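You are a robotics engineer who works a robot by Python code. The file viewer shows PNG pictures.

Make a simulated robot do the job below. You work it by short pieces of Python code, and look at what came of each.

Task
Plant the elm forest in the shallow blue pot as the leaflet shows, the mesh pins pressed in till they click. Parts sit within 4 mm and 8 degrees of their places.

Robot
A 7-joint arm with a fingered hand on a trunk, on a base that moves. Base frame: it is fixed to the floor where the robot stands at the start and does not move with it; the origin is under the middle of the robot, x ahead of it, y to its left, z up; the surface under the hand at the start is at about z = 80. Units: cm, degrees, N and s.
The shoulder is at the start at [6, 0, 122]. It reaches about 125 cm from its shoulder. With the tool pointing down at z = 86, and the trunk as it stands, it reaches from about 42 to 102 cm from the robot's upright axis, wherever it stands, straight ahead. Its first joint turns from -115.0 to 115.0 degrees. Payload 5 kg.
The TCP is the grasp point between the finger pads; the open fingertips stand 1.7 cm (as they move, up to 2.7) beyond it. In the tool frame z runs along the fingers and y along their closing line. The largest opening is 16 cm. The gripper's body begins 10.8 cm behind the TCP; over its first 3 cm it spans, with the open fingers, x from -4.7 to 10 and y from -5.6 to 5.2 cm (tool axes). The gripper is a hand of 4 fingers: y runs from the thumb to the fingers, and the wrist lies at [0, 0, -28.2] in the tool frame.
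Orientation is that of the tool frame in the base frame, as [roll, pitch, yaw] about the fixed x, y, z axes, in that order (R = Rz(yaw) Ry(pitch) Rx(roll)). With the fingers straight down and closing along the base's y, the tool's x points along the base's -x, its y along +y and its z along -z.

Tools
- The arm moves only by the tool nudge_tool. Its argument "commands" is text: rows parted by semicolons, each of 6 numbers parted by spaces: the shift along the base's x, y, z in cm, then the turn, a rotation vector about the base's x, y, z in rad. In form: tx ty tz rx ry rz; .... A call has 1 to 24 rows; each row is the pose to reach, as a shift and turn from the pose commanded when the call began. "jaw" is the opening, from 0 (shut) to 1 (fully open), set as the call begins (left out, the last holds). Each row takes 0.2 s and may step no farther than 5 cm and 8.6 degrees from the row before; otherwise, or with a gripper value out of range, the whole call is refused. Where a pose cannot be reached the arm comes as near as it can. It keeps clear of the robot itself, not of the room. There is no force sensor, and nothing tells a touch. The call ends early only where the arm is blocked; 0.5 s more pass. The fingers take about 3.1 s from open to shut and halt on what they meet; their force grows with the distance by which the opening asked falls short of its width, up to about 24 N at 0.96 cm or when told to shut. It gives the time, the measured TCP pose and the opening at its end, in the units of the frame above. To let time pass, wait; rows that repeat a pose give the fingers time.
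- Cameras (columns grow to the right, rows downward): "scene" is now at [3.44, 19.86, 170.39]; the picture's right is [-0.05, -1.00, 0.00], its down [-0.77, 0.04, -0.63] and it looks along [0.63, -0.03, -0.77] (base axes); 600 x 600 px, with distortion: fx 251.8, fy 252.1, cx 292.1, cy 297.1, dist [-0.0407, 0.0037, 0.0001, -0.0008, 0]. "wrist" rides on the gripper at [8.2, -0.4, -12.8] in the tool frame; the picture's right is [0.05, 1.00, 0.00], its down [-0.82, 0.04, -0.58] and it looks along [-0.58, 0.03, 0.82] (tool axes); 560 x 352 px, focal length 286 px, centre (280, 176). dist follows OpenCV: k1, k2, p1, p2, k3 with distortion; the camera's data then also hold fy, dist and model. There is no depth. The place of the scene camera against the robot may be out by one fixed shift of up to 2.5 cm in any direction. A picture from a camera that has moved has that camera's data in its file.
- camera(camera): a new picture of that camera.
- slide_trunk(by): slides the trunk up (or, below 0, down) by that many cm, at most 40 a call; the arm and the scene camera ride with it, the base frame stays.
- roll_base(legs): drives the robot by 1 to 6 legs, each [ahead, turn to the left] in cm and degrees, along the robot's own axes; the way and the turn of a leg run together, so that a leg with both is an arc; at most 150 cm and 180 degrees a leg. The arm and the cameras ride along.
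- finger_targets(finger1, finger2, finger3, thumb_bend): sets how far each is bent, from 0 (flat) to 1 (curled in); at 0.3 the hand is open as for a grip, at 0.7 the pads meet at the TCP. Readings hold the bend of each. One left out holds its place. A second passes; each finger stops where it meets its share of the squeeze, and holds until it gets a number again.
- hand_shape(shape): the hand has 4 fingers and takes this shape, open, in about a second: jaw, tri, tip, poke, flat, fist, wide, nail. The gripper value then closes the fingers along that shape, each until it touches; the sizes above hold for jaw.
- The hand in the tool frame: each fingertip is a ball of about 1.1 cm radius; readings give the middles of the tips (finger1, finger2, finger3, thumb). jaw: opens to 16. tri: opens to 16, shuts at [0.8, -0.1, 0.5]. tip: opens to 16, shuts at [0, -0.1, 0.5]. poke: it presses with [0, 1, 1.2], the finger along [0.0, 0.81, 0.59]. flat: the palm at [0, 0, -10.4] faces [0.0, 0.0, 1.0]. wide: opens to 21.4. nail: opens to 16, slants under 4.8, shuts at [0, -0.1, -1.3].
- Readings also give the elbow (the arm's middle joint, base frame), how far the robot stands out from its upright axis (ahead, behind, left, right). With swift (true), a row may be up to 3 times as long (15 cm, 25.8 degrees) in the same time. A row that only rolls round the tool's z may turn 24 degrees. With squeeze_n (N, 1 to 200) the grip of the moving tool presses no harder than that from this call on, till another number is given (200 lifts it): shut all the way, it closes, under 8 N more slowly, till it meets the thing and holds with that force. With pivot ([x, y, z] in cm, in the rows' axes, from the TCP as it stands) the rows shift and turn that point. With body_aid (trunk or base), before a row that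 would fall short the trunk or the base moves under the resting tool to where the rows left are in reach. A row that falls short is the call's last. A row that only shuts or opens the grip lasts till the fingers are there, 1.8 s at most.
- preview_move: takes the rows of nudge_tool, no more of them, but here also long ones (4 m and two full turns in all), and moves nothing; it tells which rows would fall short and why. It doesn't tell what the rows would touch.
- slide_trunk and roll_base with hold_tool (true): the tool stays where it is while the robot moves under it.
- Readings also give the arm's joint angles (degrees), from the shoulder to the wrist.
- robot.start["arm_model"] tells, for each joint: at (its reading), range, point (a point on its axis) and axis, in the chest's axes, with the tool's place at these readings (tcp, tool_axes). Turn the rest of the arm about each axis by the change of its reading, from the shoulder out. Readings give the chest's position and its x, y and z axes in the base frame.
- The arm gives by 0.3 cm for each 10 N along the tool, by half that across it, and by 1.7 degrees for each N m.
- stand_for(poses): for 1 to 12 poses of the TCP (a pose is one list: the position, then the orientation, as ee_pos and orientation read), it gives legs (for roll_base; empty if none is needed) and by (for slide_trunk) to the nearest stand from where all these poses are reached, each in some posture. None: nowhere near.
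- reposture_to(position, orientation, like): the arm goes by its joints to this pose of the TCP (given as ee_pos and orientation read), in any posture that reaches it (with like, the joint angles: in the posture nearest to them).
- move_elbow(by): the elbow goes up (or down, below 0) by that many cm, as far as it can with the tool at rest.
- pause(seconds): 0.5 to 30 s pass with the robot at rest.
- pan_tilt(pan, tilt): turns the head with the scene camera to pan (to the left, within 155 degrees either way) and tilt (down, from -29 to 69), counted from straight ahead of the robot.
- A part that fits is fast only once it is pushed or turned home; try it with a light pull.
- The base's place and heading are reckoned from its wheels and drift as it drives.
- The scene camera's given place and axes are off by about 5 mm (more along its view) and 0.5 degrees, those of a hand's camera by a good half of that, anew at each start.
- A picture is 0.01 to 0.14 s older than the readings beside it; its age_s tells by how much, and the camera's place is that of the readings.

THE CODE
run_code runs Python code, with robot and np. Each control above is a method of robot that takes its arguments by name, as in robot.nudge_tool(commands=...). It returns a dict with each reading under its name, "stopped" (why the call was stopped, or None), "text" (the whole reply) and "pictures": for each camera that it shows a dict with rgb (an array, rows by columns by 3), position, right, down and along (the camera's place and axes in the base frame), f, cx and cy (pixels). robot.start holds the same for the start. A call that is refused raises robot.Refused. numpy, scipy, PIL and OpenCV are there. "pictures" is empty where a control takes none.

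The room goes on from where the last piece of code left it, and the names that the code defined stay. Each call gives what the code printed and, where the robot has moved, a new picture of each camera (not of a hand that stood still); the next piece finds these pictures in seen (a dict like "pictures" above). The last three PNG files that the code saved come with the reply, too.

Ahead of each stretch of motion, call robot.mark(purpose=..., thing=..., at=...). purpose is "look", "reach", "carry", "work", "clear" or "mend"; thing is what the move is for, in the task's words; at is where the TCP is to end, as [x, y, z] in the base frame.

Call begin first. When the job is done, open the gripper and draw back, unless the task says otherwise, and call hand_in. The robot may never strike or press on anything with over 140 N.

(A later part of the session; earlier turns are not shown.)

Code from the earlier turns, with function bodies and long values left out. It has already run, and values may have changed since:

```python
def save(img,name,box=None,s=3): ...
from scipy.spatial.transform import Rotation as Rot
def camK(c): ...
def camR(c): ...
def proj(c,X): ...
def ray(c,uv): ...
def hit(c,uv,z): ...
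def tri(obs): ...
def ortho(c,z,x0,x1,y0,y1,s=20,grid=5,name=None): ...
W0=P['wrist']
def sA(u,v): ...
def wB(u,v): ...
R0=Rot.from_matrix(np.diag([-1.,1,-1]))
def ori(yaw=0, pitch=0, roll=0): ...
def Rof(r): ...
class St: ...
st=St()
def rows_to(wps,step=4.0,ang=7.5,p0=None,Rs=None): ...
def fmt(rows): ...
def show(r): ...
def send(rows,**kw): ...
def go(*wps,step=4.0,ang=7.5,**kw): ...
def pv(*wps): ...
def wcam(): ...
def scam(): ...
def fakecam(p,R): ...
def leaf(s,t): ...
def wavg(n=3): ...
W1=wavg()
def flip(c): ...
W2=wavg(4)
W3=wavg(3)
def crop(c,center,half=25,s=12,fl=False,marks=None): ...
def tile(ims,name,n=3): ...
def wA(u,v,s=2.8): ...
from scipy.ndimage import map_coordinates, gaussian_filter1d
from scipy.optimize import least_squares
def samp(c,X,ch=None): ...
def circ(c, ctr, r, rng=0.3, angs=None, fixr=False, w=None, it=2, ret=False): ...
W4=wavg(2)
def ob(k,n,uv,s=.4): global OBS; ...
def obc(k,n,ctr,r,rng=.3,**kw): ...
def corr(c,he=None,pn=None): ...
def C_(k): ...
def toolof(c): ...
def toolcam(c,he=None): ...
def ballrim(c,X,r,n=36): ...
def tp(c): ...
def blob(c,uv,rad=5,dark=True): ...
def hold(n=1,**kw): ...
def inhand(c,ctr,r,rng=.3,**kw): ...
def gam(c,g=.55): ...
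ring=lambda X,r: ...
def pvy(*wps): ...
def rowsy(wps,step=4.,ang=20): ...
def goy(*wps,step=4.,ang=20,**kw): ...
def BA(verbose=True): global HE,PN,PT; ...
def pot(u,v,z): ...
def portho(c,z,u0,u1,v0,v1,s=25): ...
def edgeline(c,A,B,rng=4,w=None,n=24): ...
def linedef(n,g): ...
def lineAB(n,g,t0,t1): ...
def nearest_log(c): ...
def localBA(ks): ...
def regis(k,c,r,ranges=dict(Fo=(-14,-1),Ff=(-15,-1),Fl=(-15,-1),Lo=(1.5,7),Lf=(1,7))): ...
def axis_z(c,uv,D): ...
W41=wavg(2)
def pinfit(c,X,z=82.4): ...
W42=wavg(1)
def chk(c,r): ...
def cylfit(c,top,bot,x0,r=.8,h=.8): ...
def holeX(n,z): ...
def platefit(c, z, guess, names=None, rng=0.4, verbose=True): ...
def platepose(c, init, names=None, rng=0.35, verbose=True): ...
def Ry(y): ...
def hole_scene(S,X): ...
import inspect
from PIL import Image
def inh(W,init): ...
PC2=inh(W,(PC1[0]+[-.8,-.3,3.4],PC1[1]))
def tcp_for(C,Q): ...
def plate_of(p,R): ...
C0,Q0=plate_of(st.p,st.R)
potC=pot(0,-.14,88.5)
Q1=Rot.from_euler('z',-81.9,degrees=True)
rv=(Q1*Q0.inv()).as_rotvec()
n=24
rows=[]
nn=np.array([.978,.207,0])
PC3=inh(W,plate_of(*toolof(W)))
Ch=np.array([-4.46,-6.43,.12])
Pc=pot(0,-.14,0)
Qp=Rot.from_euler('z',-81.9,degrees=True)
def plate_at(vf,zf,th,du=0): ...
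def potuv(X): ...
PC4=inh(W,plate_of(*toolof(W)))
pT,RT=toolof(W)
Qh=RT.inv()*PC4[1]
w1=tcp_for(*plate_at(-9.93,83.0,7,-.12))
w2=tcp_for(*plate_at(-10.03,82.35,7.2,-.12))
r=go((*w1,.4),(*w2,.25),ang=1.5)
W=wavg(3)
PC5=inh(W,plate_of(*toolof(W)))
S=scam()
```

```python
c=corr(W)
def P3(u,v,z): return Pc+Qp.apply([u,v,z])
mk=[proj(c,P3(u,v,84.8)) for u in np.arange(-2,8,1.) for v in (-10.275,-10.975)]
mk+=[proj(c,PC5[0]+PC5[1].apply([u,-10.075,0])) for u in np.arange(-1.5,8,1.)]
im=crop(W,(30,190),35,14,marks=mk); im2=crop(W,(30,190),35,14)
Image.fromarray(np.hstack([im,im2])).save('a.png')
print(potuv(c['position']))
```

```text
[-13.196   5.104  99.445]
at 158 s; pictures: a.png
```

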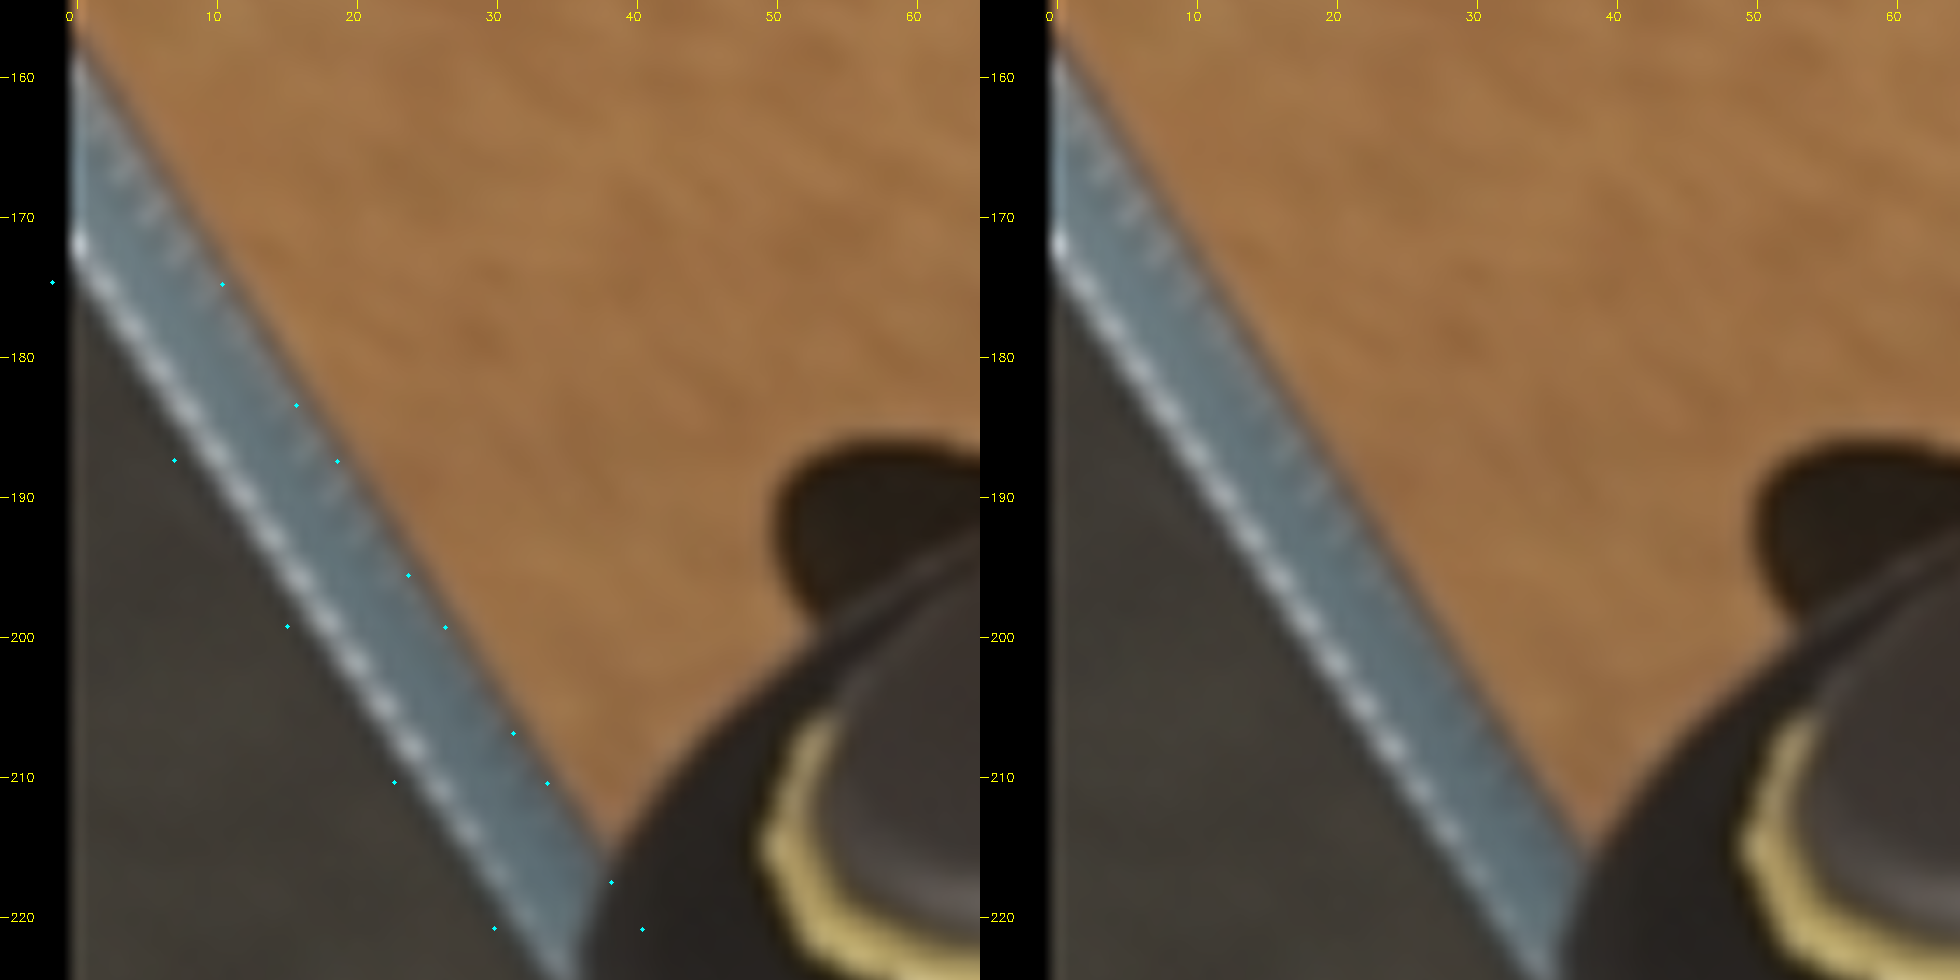

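```python
robot.mark(purpose='carry',thing='soil plate',at=[69.9,21.6,85.6])
pv_=st.p+st.R.apply([0,4.63,.62]); ax=Qp.apply([1,0,0]); p0=st.p.copy(); R0_=st.R
rows=[]
for i in range(1,7):
    D=Rot.from_rotvec(ax*np.radians(1.5*i))
    rows.append((pv_+D.apply(p0-pv_)+[0,0,.2*min(1,i/2)]+Qp.apply([0,-.1*i/6,0]),D*R0_))
print([potuv(p+R.apply([0,-4.73,.43])).round(2) for p,R in [(p0,R0_),rows[-1]]], rows[-1][0])
r=send(rows,squeeze_n=5); print(r['fingertips'])
W=wavg(3)
print([potuv(np.array(r['ee_pos'])+Rof(r).apply(t)).round(2) for t in r['fingertips']])
PC6=inh(W,plate_at(-10.05,82.45,0.5))
print(potuv(PC6[0]))
save(W['rgb'],'w.png',None,2)
S=scam(); save(S['rgb'],'s.png',(240,275,350,365),10)
```

```text
[array([-4.56,  1.39, 85.61]), array([-4.56,  1.43, 84.34])] [69.908 21.673 85.676]
t 159.7 pos [69.92, 21.75, 85.79] err [0.01 0.08 0.11] rot err [-0.1 -0.4 -0.1] gap 6.61 bend [0.52, 0.53, 0.55, 0.54] stopped None
[[2.99, 4.69, 0.73], [0.04, 4.51, 0.6], [-3.0, 4.18, 0.57], [0.02, -4.37, 0.2]]
[array([-7.57, 10.79, 85.91]), array([-4.63, 10.55, 86.1 ]), array([-1.59, 10.19, 86.16]), array([-4.67,  1.77, 84.72])]
['S1', 'gr', 'mA', 'S2', 'M2'] C [64.857 16.287 84.841] rpy [  0.04   0.06 -81.97] res 0.022
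  in hand [-4.53 -5.94 -0.15] [11.5  2.1 -0.2]
[ 0.061  0.233 84.841]
at 163 s; pictures: scene, wrist, w.png, s.png
```

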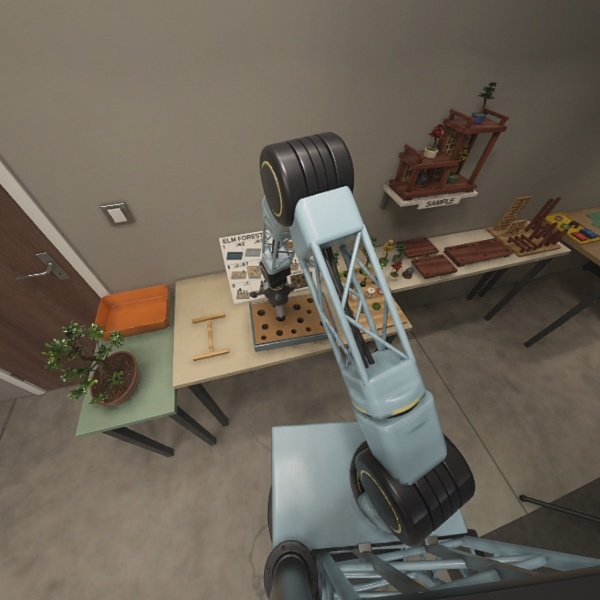

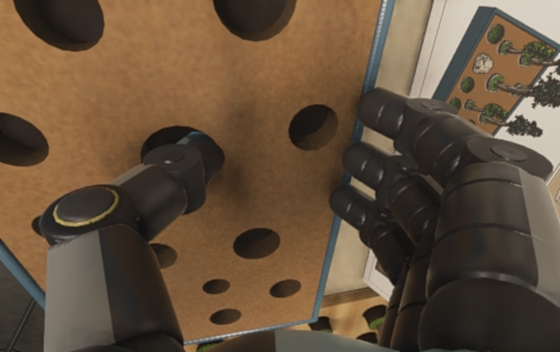

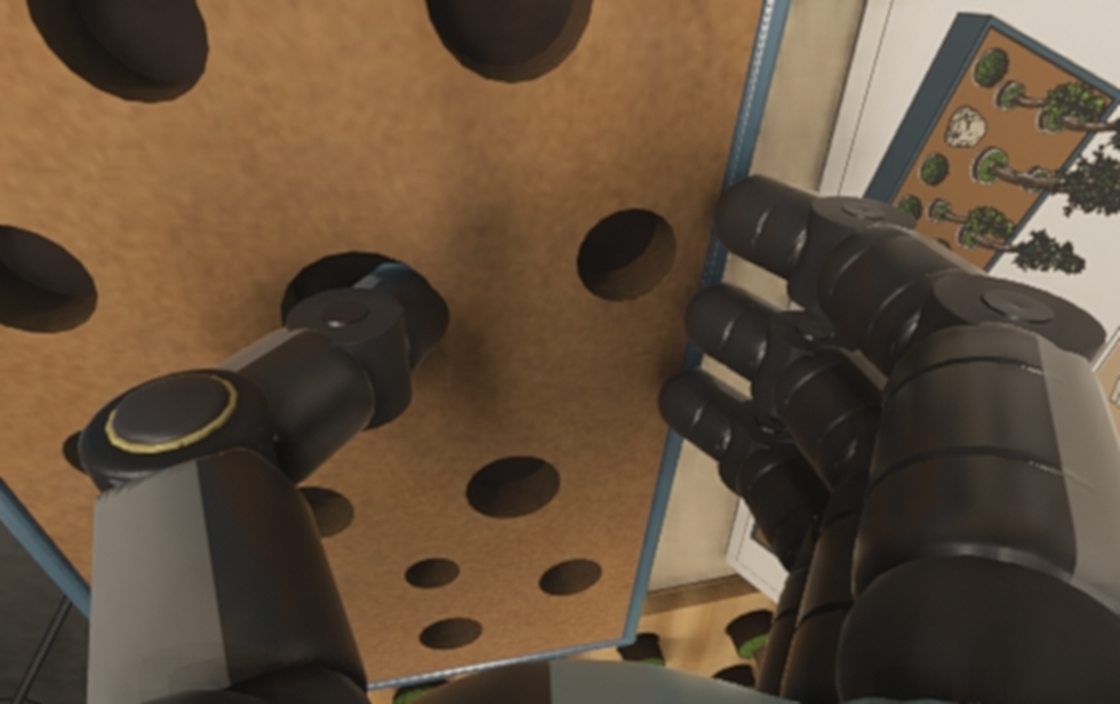

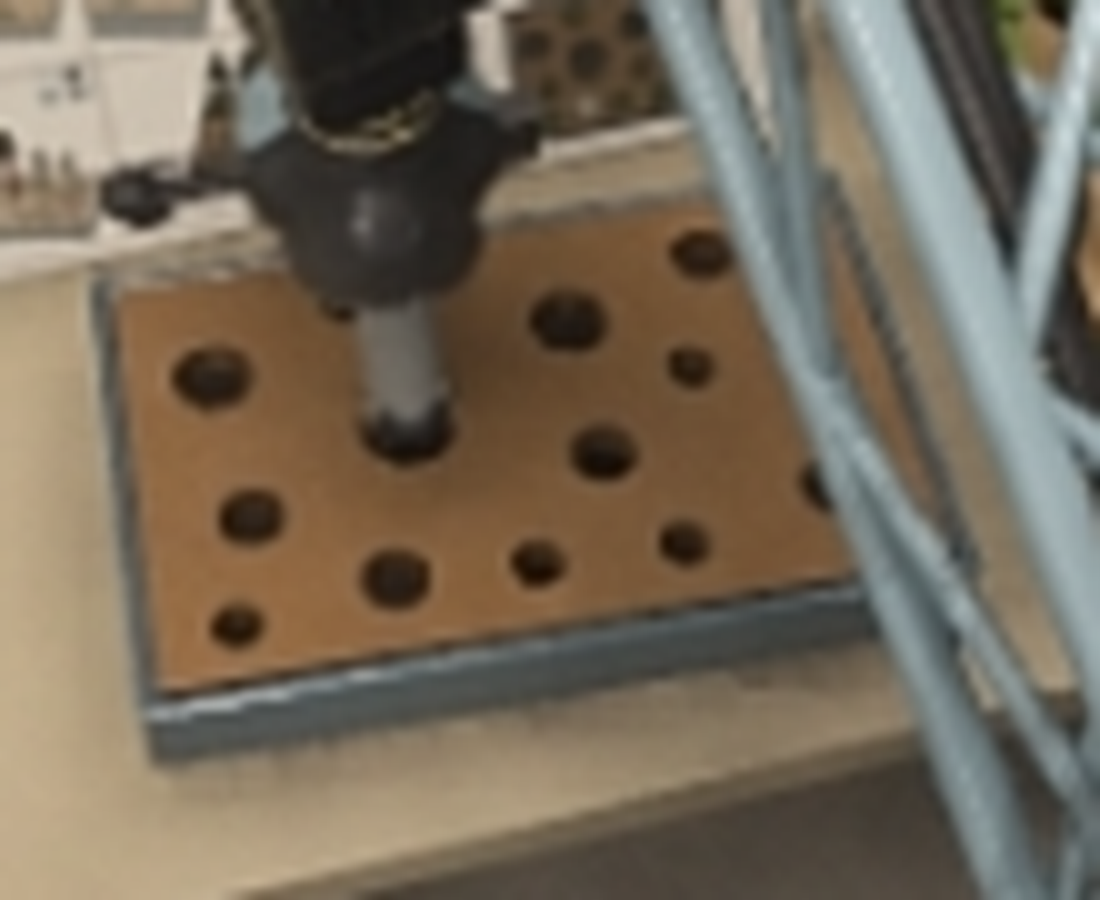

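```python
ims=[w['rgb'] for w in (W0,W3,W4,W41,W42)]
for n_,w in zip('W0 W3 W4 W41 W42'.split(),(W0,W3,W4,W41,W42)):
    p,R=toolof(w); print(n_,p.round(1),(R*R0.inv()).as_euler('xyz',degrees=True).round(0))
Image.fromarray(np.vstack([np.hstack(ims[:2]),np.hstack(ims[2:4]),np.hstack([ims[4],ims[4]*0])])).resize((1680,1584),Image.LANCZOS).save('a.png')
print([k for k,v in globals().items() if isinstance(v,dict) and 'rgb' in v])
```

```text
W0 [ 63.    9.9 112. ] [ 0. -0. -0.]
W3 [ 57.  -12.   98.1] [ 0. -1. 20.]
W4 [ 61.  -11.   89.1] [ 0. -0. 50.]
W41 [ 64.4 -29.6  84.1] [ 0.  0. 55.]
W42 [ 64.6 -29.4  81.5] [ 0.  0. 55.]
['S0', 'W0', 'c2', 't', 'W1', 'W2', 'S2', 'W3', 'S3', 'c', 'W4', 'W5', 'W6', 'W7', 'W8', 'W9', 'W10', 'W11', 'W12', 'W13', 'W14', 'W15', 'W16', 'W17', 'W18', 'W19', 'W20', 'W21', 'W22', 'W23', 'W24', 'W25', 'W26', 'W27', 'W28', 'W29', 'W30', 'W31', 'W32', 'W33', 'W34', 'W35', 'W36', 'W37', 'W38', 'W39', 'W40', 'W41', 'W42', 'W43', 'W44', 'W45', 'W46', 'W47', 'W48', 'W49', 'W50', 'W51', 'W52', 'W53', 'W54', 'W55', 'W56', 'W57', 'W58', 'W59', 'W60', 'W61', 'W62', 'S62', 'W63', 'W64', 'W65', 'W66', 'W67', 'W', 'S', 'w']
at 163 s; pictures: a.png
```

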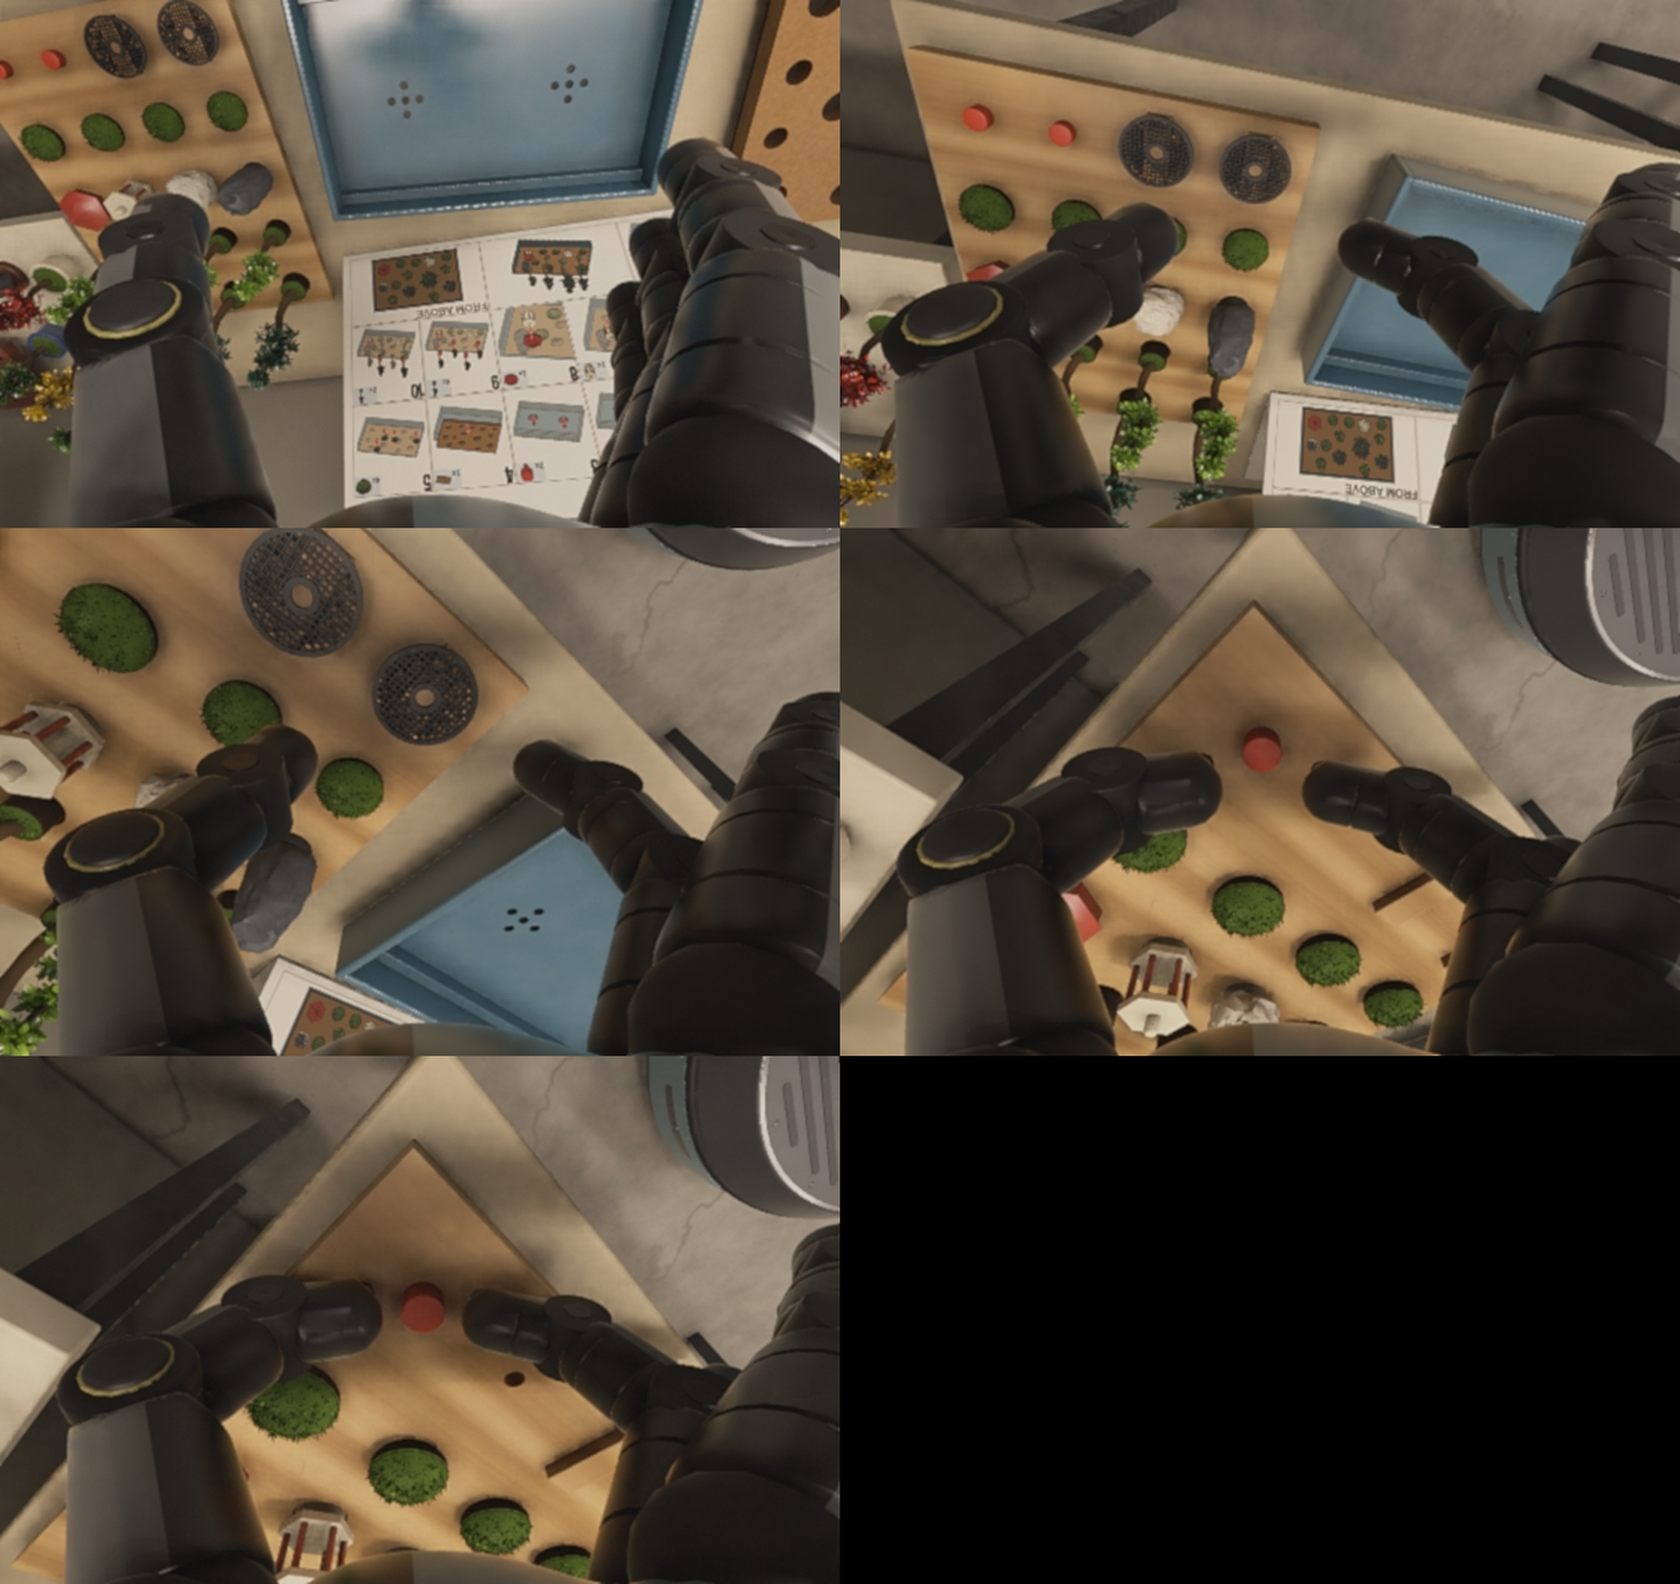

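```python
a=crop(W42,(272,276),40,9); b=crop(W41,(272,250),40,9); 
a=np.flipud(np.fliplr(gam(a))) if False else a
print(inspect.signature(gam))
Image.fromarray(np.hstack([gam(a),gam(b)])).save('a.png')
for n_ in ('W1','W2'):
    p,R=toolof(globals()[n_]); print(n_,p.round(1),(R*R0.inv()).as_euler('xyz',degrees=True).round(0))
save(np.rot90(W2['rgb'],2).copy(),'b.png',None,3)
save(np.rot90(W1['rgb'],2).copy(),'c.png',None,3)
```

```text
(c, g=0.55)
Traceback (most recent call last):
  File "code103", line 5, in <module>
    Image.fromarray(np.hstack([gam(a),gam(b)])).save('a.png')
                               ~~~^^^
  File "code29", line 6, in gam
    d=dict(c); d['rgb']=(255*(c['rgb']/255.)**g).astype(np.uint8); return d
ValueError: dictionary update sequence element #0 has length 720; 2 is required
at 163 s; pictures: none, as the robot has not moved
```

```python
a=crop(gam(W42),(272,276),40,10); b=crop(gam(W41),(272,250),40,10)
Image.fromarray(np.hstack([a,b])).save('a.png')
for n_ in ('W1','W2'):
    p,R=toolof(globals()[n_]); print(n_,p.round(1),(R*R0.inv()).as_euler('xyz',degrees=True).round(0))
save(np.rot90(W2['rgb'],2).copy(),'b.png',None,3)
save(np.rot90(W1['rgb'],2).copy(),'c.png',None,3)
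```

```text
W1 [77.5 31.8 95.2] [ -0. -28.  12.]
W2 [81.2 12.4 94.1] [  0. -28.  13.]
at 163 s; pictures: a.png, b.png, c.png
```

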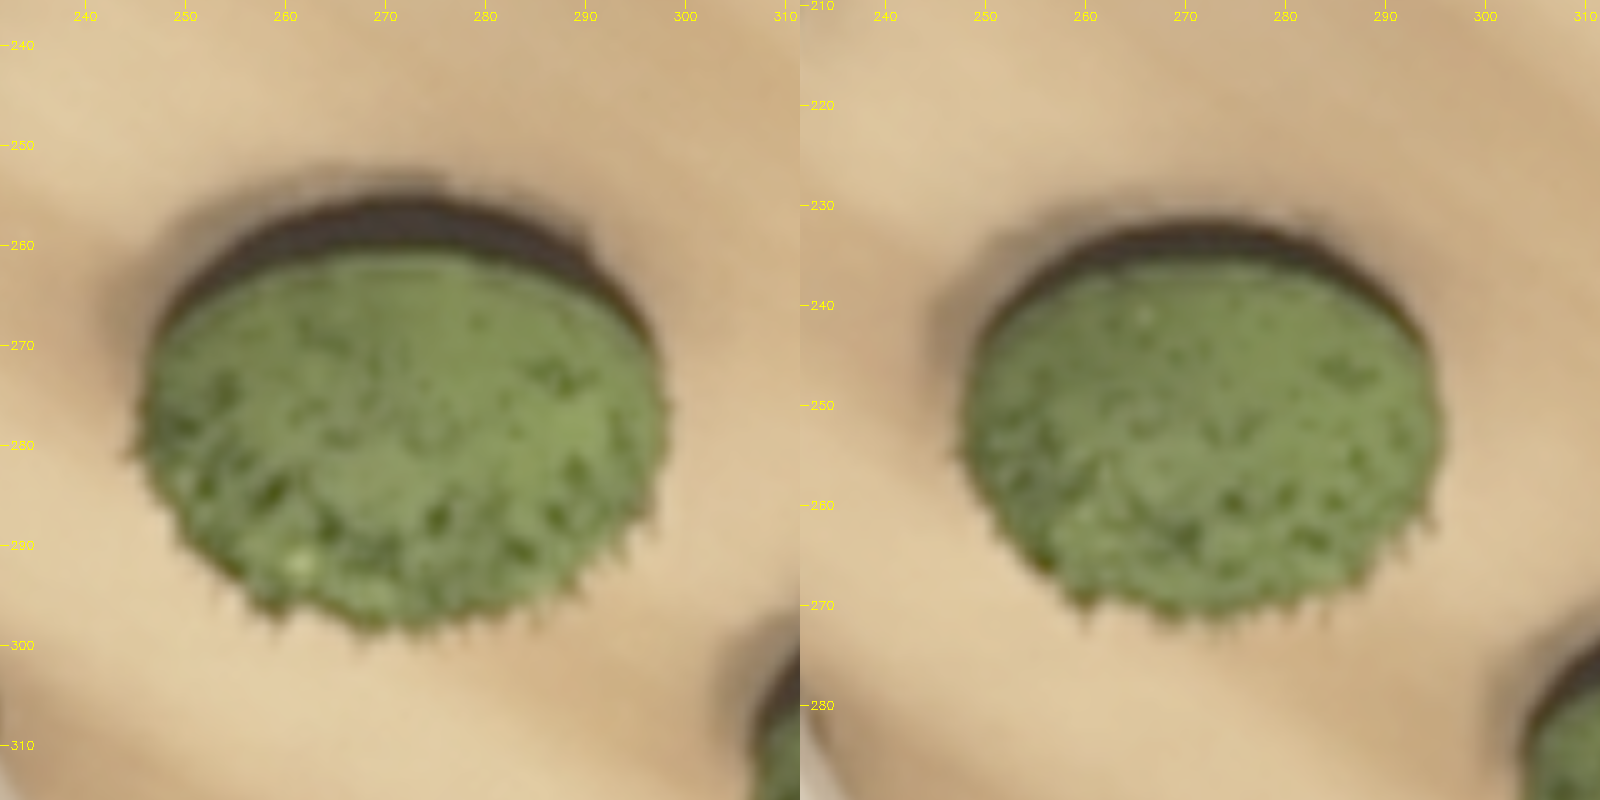

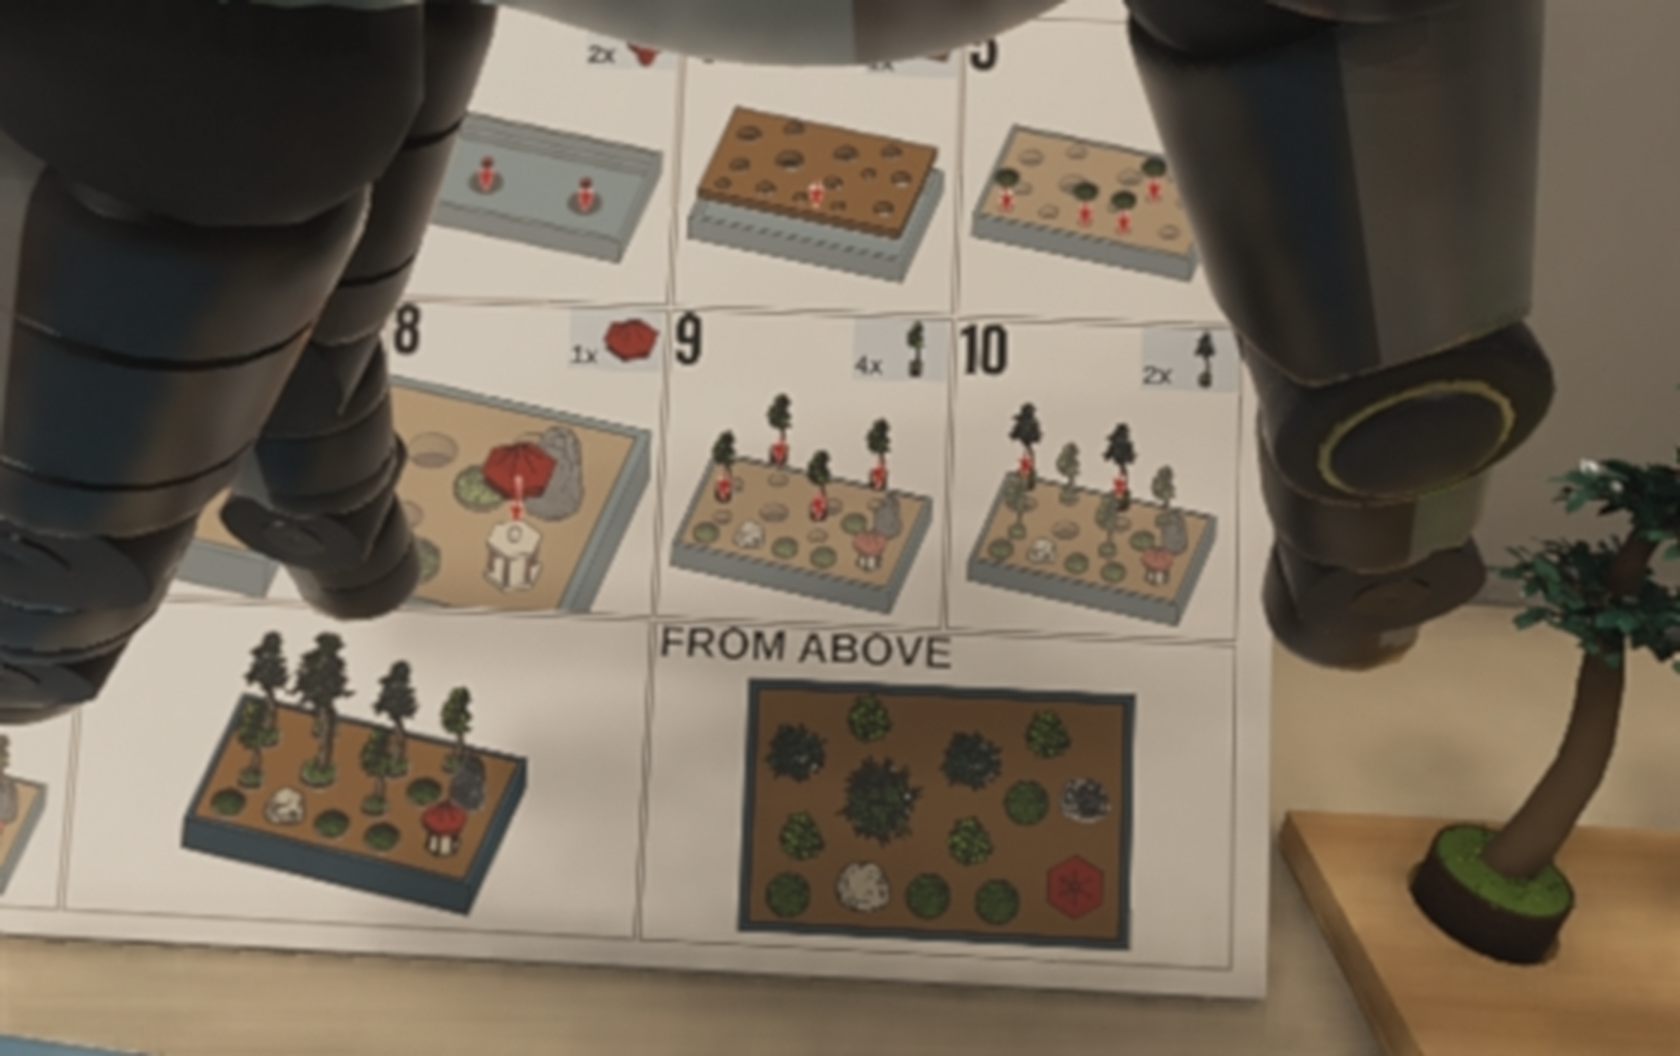

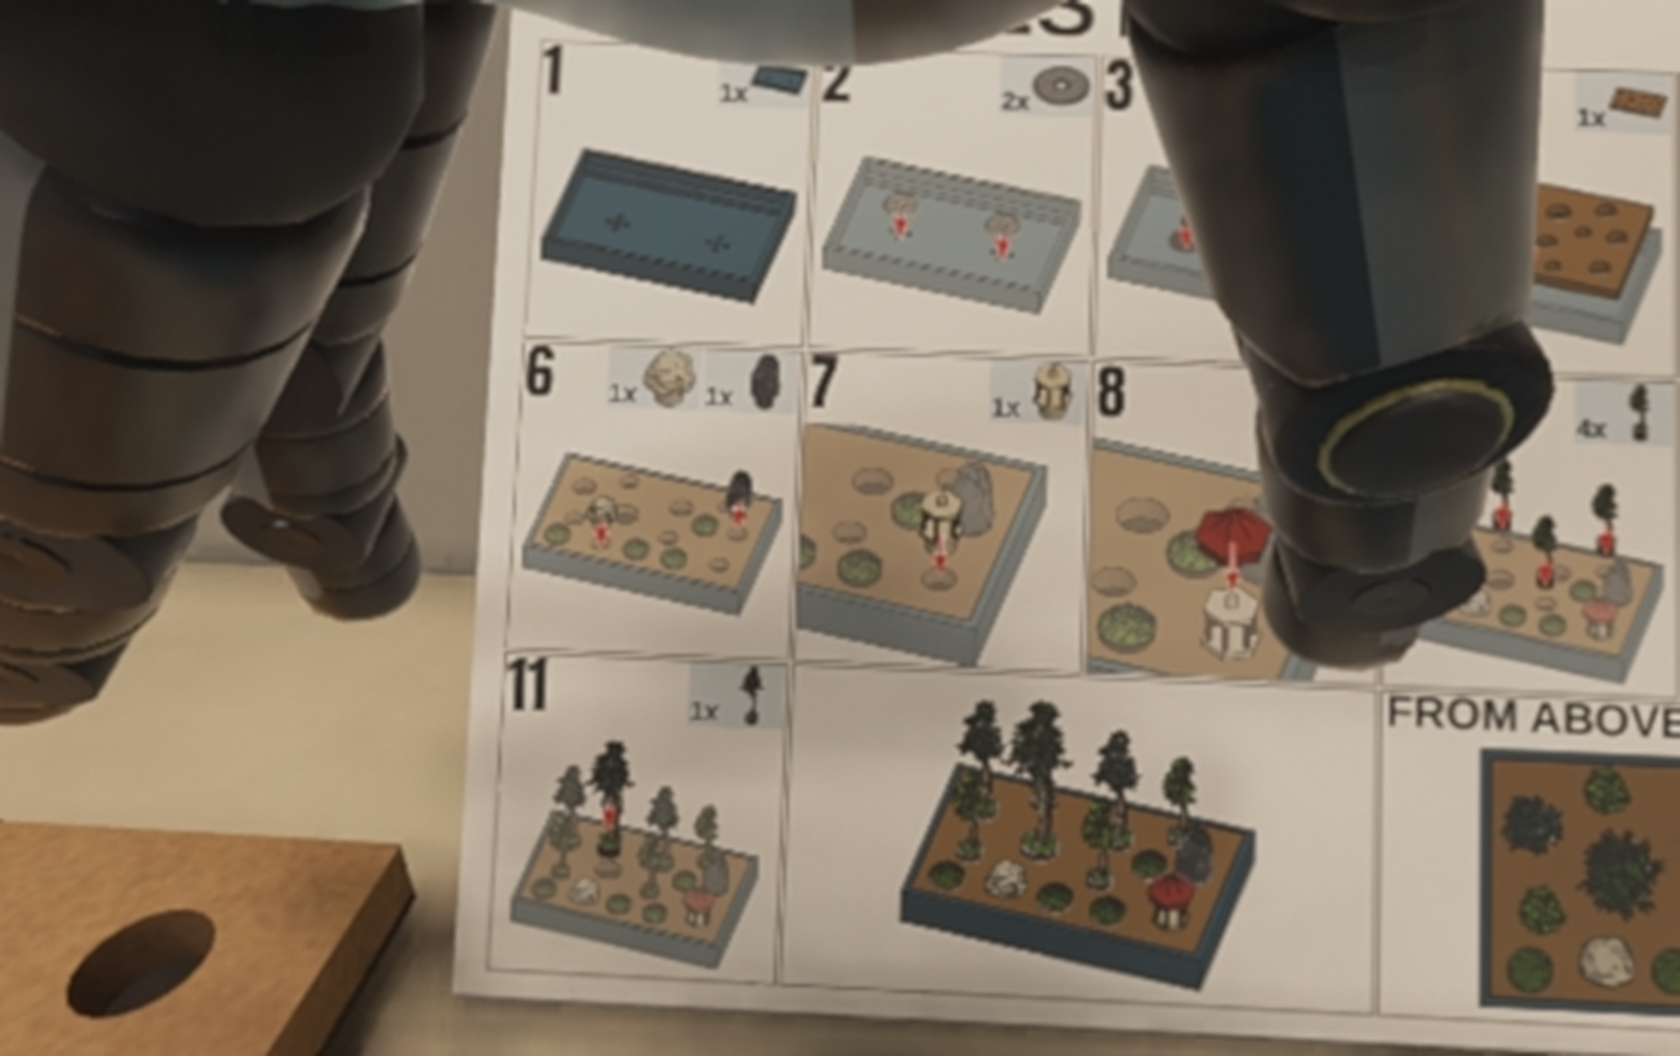

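```python
def green(c):
    I=c['rgb'].astype(float); return (I[...,1]-I[...,0])/(I.sum(2)+30)
from scipy.ndimage import map_coordinates
def mossfit(c,X,r=1.9,z=82.3,rng=.45,fixr=False):
    # outline of the green cap against the wood; returns centre, radius
    X=np.array([X[0],X[1],z]); G=green(c)
    for it in range(3):
        A=np.radians(np.arange(0,360,5)); D=np.c_[np.cos(A),np.sin(A),0*A]; rs=r+np.linspace(-rng,rng,41)
        XX=X+D[:,None]*rs[None,:,None]; uv=proj(c,XX); I=map_coordinates(G,[uv[...,1],uv[...,0]],order=1)
        g=-gaussian_filter1d(I,1.5,axis=1,order=1,mode='nearest'); k=g[:,2:-2].argmax(1)+2; E=XX[np.arange(len(A)),k]; gm=g[np.arange(len(A)),k]
        v=c['position'][:2]-X[:2]; v/=np.linalg.norm(v); ok=(gm>.3*np.median(gm))&(D[:,:2]@v>-.5)
        s=least_squares(lambda p:np.hypot(E[ok,0]-p[0],E[ok,1]-p[1])-(r if fixr else p[2]),[X[0],X[1],r],loss='soft_l1',f_scale=.03)
        X[:2]=s.x[:2]; r=r if fixr else s.x[2]
    return X,r,np.median(np.abs(s.fun))
M0=[(67.7,-8.9),(69.2,-15.8),(70.7,-22.5),(72.1,-29.3)]
for z in (82.2,82.6,83.0):
  for nm,ids in (('W0',(0,1,2,3)),('W3',(0,3)),('W4',(0,2)),('W41',(0,1,2)),('W42',(1,2))):
    c=corr(globals()[nm])
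    print(z,nm,[(i,)+tuple(np.round(np.r_[q[0][:2],q[1]],2)) for i in ids for q in [mossfit(c,M0[i],z=z,rng=.6)]].__repr__().replace('np.float64',''))
```

```text
82.2 W0 [(0, (67.44), (-9.14), (1.78)), (1, (68.81), (-15.69), (1.8)), (2, (70.15), (-22.11), (1.78)), (3, (71.52), (-28.65), (1.78))]
82.2 W3 [(0, (67.47), (-9.1), (1.79)), (3, (71.56), (-28.65), (1.81))]
82.2 W4 [(0, (67.66), (-9.07), (1.86)), (2, (70.39), (-22.14), (1.89))]
82.2 W41 [(0, (67.37), (-9.13), (1.79)), (1, (68.81), (-15.54), (1.86)), (2, (70.16), (-22.04), (1.87))]
82.2 W42 [(1, (68.83), (-15.51), (1.87)), (2, (70.18), (-22.0), (1.88))]
82.6 W0 [(0, (67.32), (-8.97), (1.77)), (1, (68.68), (-15.45), (1.78)), (2, (70.01), (-21.82), (1.77)), (3, (71.36), (-28.3), (1.76))]
82.6 W3 [(0, (67.22), (-9.19), (1.76)), (3, (71.25), (-28.46), (1.79))]
82.6 W4 [(0, (67.43), (-9.24), (1.83)), (2, (70.1), (-22.05), (1.85))]
82.6 W41 [(0, (67.25), (-9.66), (1.8)), (1, (68.58), (-16.11), (1.81)), (2, (69.9), (-22.41), (1.83))]
82.6 W42 [(1, (68.55), (-16.19), (1.81)), (2, (69.86), (-22.46), (1.81))]
83.0 W0 [(0, (67.2), (-8.8), (1.75)), (1, (68.55), (-15.22), (1.76)), (2, (69.87), (-21.52), (1.75)), (3, (71.21), (-27.96), (1.76))]
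83.0 W3 [(0, (66.97), (-9.28), (1.74)), (3, (70.95), (-28.29), (1.77))]
83.0 W4 [(0, (67.19), (-9.42), (1.79)), (2, (69.82), (-21.97), (1.82))]
83.0 W41 [(0, (67.11), (-10.22), (1.79)), (1, (68.36), (-16.66), (1.78)), (2, (69.63), (-22.81), (1.78))]
83.0 W42 [(1, (68.29), (-16.84), (1.76)), (2, (69.55), (-22.93), (1.76))]
at 163 s; pictures: none, as the robot has not moved
```

```python
robot.mark(purpose='clear',thing='soil plate',at=[68,16,91])
r=go((st.p+[0,0,.5],st.R,.25),(np.array([69.2,20.2,88.5]),ori(-86,0,4),3),(np.array([68,16,91.]),ori(-100),4),jaw=.5,squeeze_n=200)
st.yaw=-100
MOSS=[np.array(m) for m in [(67.45,-9.1),(68.81,-15.62),(70.17,-22.1),(71.54,-28.65)]]
robot.mark(purpose='reach',thing='moss',at=[*MOSS[0],81.55])
robot.hand_shape(shape='nail')
r=goy((np.array([66.8,-4,90.]),-155,3),(np.r_[MOSS[0],85.5],-167.5,2.5),ang=8,jaw=4.7/16)
print(r['fingertips'])
W=wavg(3); Wm1=W
save(W['rgb'],'w.png',None,2)
print(mossfit(corr(W),MOSS[0],r=1.83,z=82.2))
```

```text
t 164.9 pos [68.18, 16.03, 91.14] err [0.18 0.03 0.14] rot err [-0.  -0.2  0.1] gap 7.9 bend [0.5, 0.5, 0.5, 0.5] stopped None
t 168.3 pos [67.53, -9.3, 85.81] err [ 0.08 -0.2   0.31] rot err [ 0.3  0.4 -0.1] gap 4.83 bend [0.04, 0.66, 0.03, 0.5] stopped None
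[[3.11, 12.29, -1.37], [-0.01, 2.92, -1.36], [-2.96, 12.24, -1.25], [0.07, -3.57, -0.83]]
(array([67.468, -9.04 , 82.2  ]), np.float64(1.8911501702439482), np.float64(0.019883731762693313))
at 168 s; pictures: scene, wrist, w.png
```

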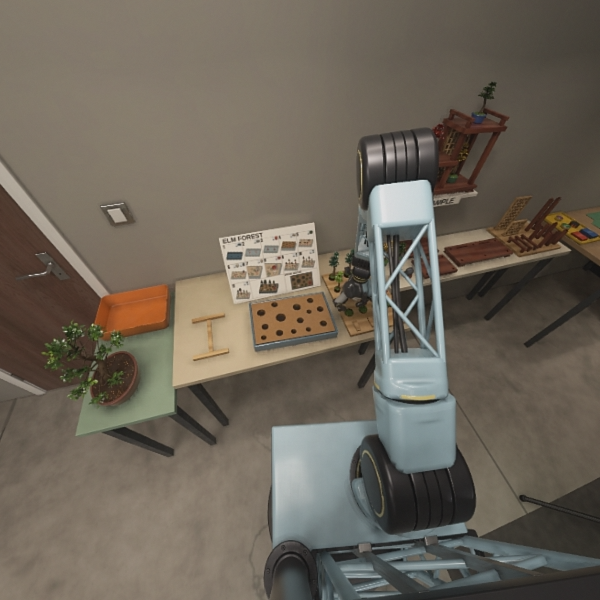

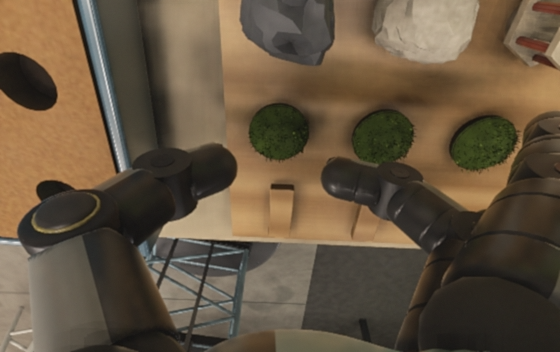

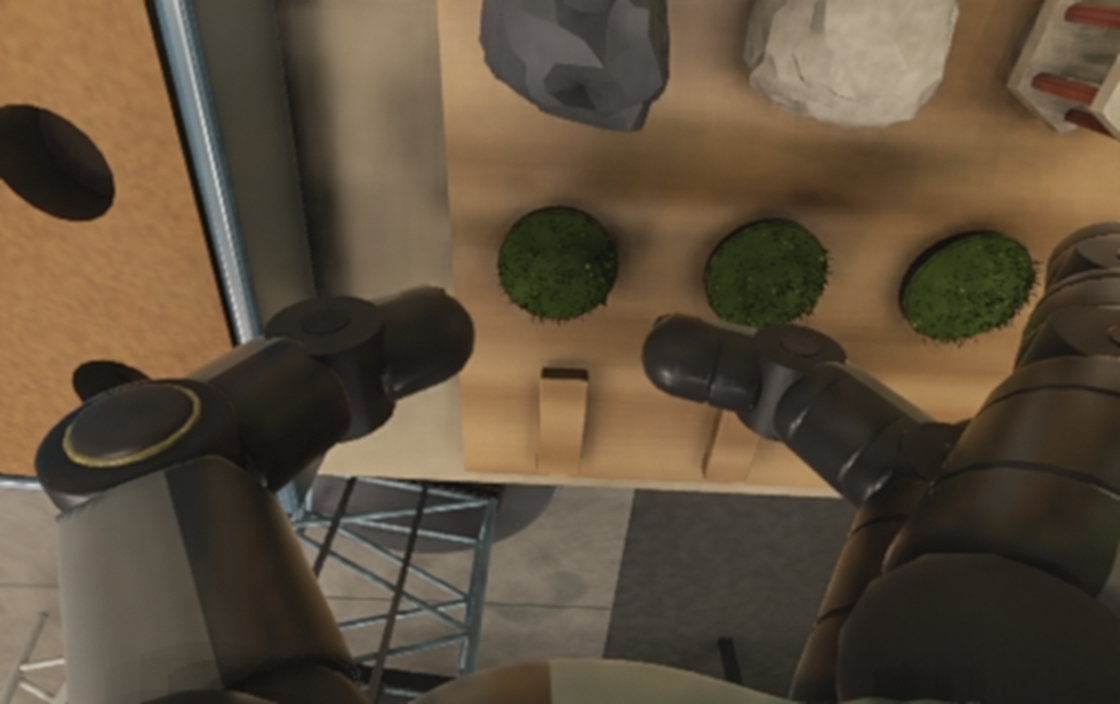

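```python
def onx(W,uv,x):
    c=toolcam(W); d=ray(c,np.array(uv,float)); t=(x-c['position'][0])/d[...,0]; return c['position']+d*t
for nm,uv,x in [('th dist',(161,160),1.3),('th mid',(66,212),1.6),('f2 dist',(400,173),1.1),('f2 mid',(463,223),1.3),('thtip',(210,168),0),('f2tip',(343,179),0)]:
    print(nm,onx(W,uv,x).round(2))
print(potuv(np.r_[MOSS[0],81.6]))
r=robot.camera(camera='wrist'); print(r['text'])
```

```text
th dist [[ 1.3  -5.6  -2.22]]
th mid [[ 1.6  -7.38 -6.13]]
f2 dist [[ 1.1   5.49 -2.16]]
f2 mid [[ 1.3   6.6  -5.62]]
thtip [[ 0.   -3.79 -0.78]]
f2tip [[ 0.    3.14 -1.28]]
[25.56  -0.777 81.6  ]
taken
at 168 s; pictures: none, as the robot has not moved
```

```python
def rel(W,X):
    # offset of a point seen in picture W from the TCP, in base axes
    return np.array(X)-toolof(W)[0]
def ydir(yaw): return np.array([-np.sin(np.radians(yaw)),np.cos(np.radians(yaw)),0])
m=mossfit(corr(W),MOSS[0],r=1.85,z=82.2)[0]
d=rel(W,m); print(toolof(W)[0],d)
tgt=st.p+d+.17*ydir(st.yaw); tgt[2]=81.55; print(tgt)
r=goy((tgt+[0,0,.8],st.yaw,2),(tgt,st.yaw,.4),ang=8); print(r['fingertips'])
Wm2=wavg(2)
r=hold(1,jaw=2.5/16,squeeze_n=8); print(r['fingertips'])
Wm3=wavg(2)
Image.fromarray(np.hstack([crop(gam(Wm2),(280,165),80,5),crop(gam(Wm3),(280,165),80,5)])).save('a.png')
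```

```text
[67.435 -9.301 85.727] [ 0.03   0.259 -3.527]
[67.517 -9.007 81.55 ]
t 169.7 pos [67.61, -8.93, 81.94] err [0.09 0.08 0.39] rot err [-0.6 -0.3 -0. ] gap 4.85 bend [0.02, 0.62, 0.03, 0.46] stopped None
[[3.01, 12.45, -1.5], [-0.04, 3.33, -1.27], [-2.96, 12.24, -1.25], [0.01, -3.61, -1.4]]
t 171.0 pos [67.6, -8.95, 81.92] err [0.08 0.06 0.37] rot err [-0.4 -0.2 -0. ] gap 3.12 bend [0.13, 0.69, 0.13, 0.52] stopped None
[[2.91, 11.27, -0.41], [0.0, 2.44, -1.33], [-3.03, 11.19, -0.54], [0.04, -2.93, -1.44]]
at 171 s; pictures: scene, wrist, a.png
```

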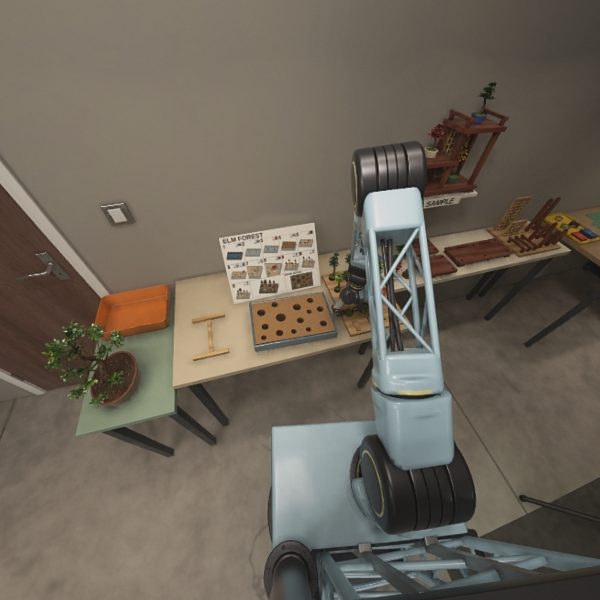

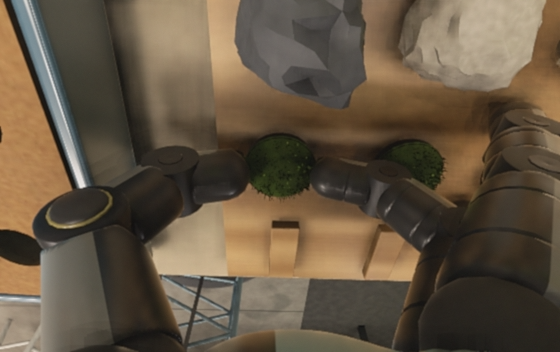

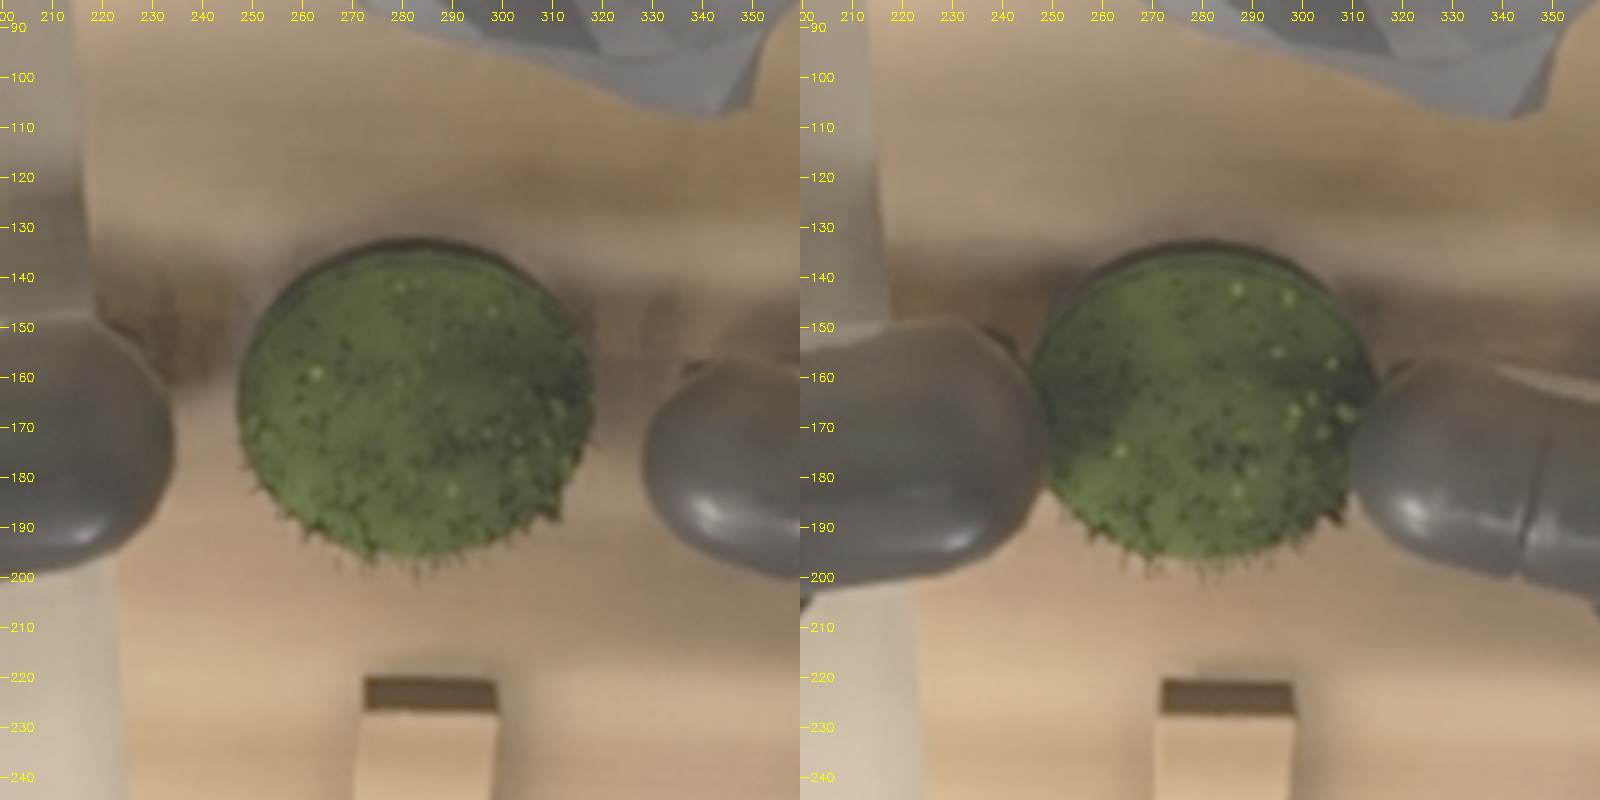

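```python
robot.mark(purpose='carry',thing='moss',at=[67,8.5,85])
r=goy((st.p+[0,0,2.4],st.yaw,.8),(st.p+[-.2,1.5,6.2],st.yaw,2),ang=8); print(r['fingertips'])
Wm4=wavg(3)
Image.fromarray(np.hstack([crop(gam(Wm3),(280,165),80,5),crop(gam(Wm4),(280,165),80,5)])).save('a.png')
```

```text
t 172.9 pos [67.24, -7.59, 87.87] err [-0.08 -0.08  0.12] rot err [ 0.2 -0.3 -0.1] gap 2.95 bend [0.27, 0.68, 0.26, 0.52] stopped None
[[2.96, 9.49, 0.47], [0.0, 2.41, -1.26], [-3.02, 9.59, 0.33], [-0.04, -2.74, -1.38]]
at 173 s; pictures: scene, wrist, a.png
```

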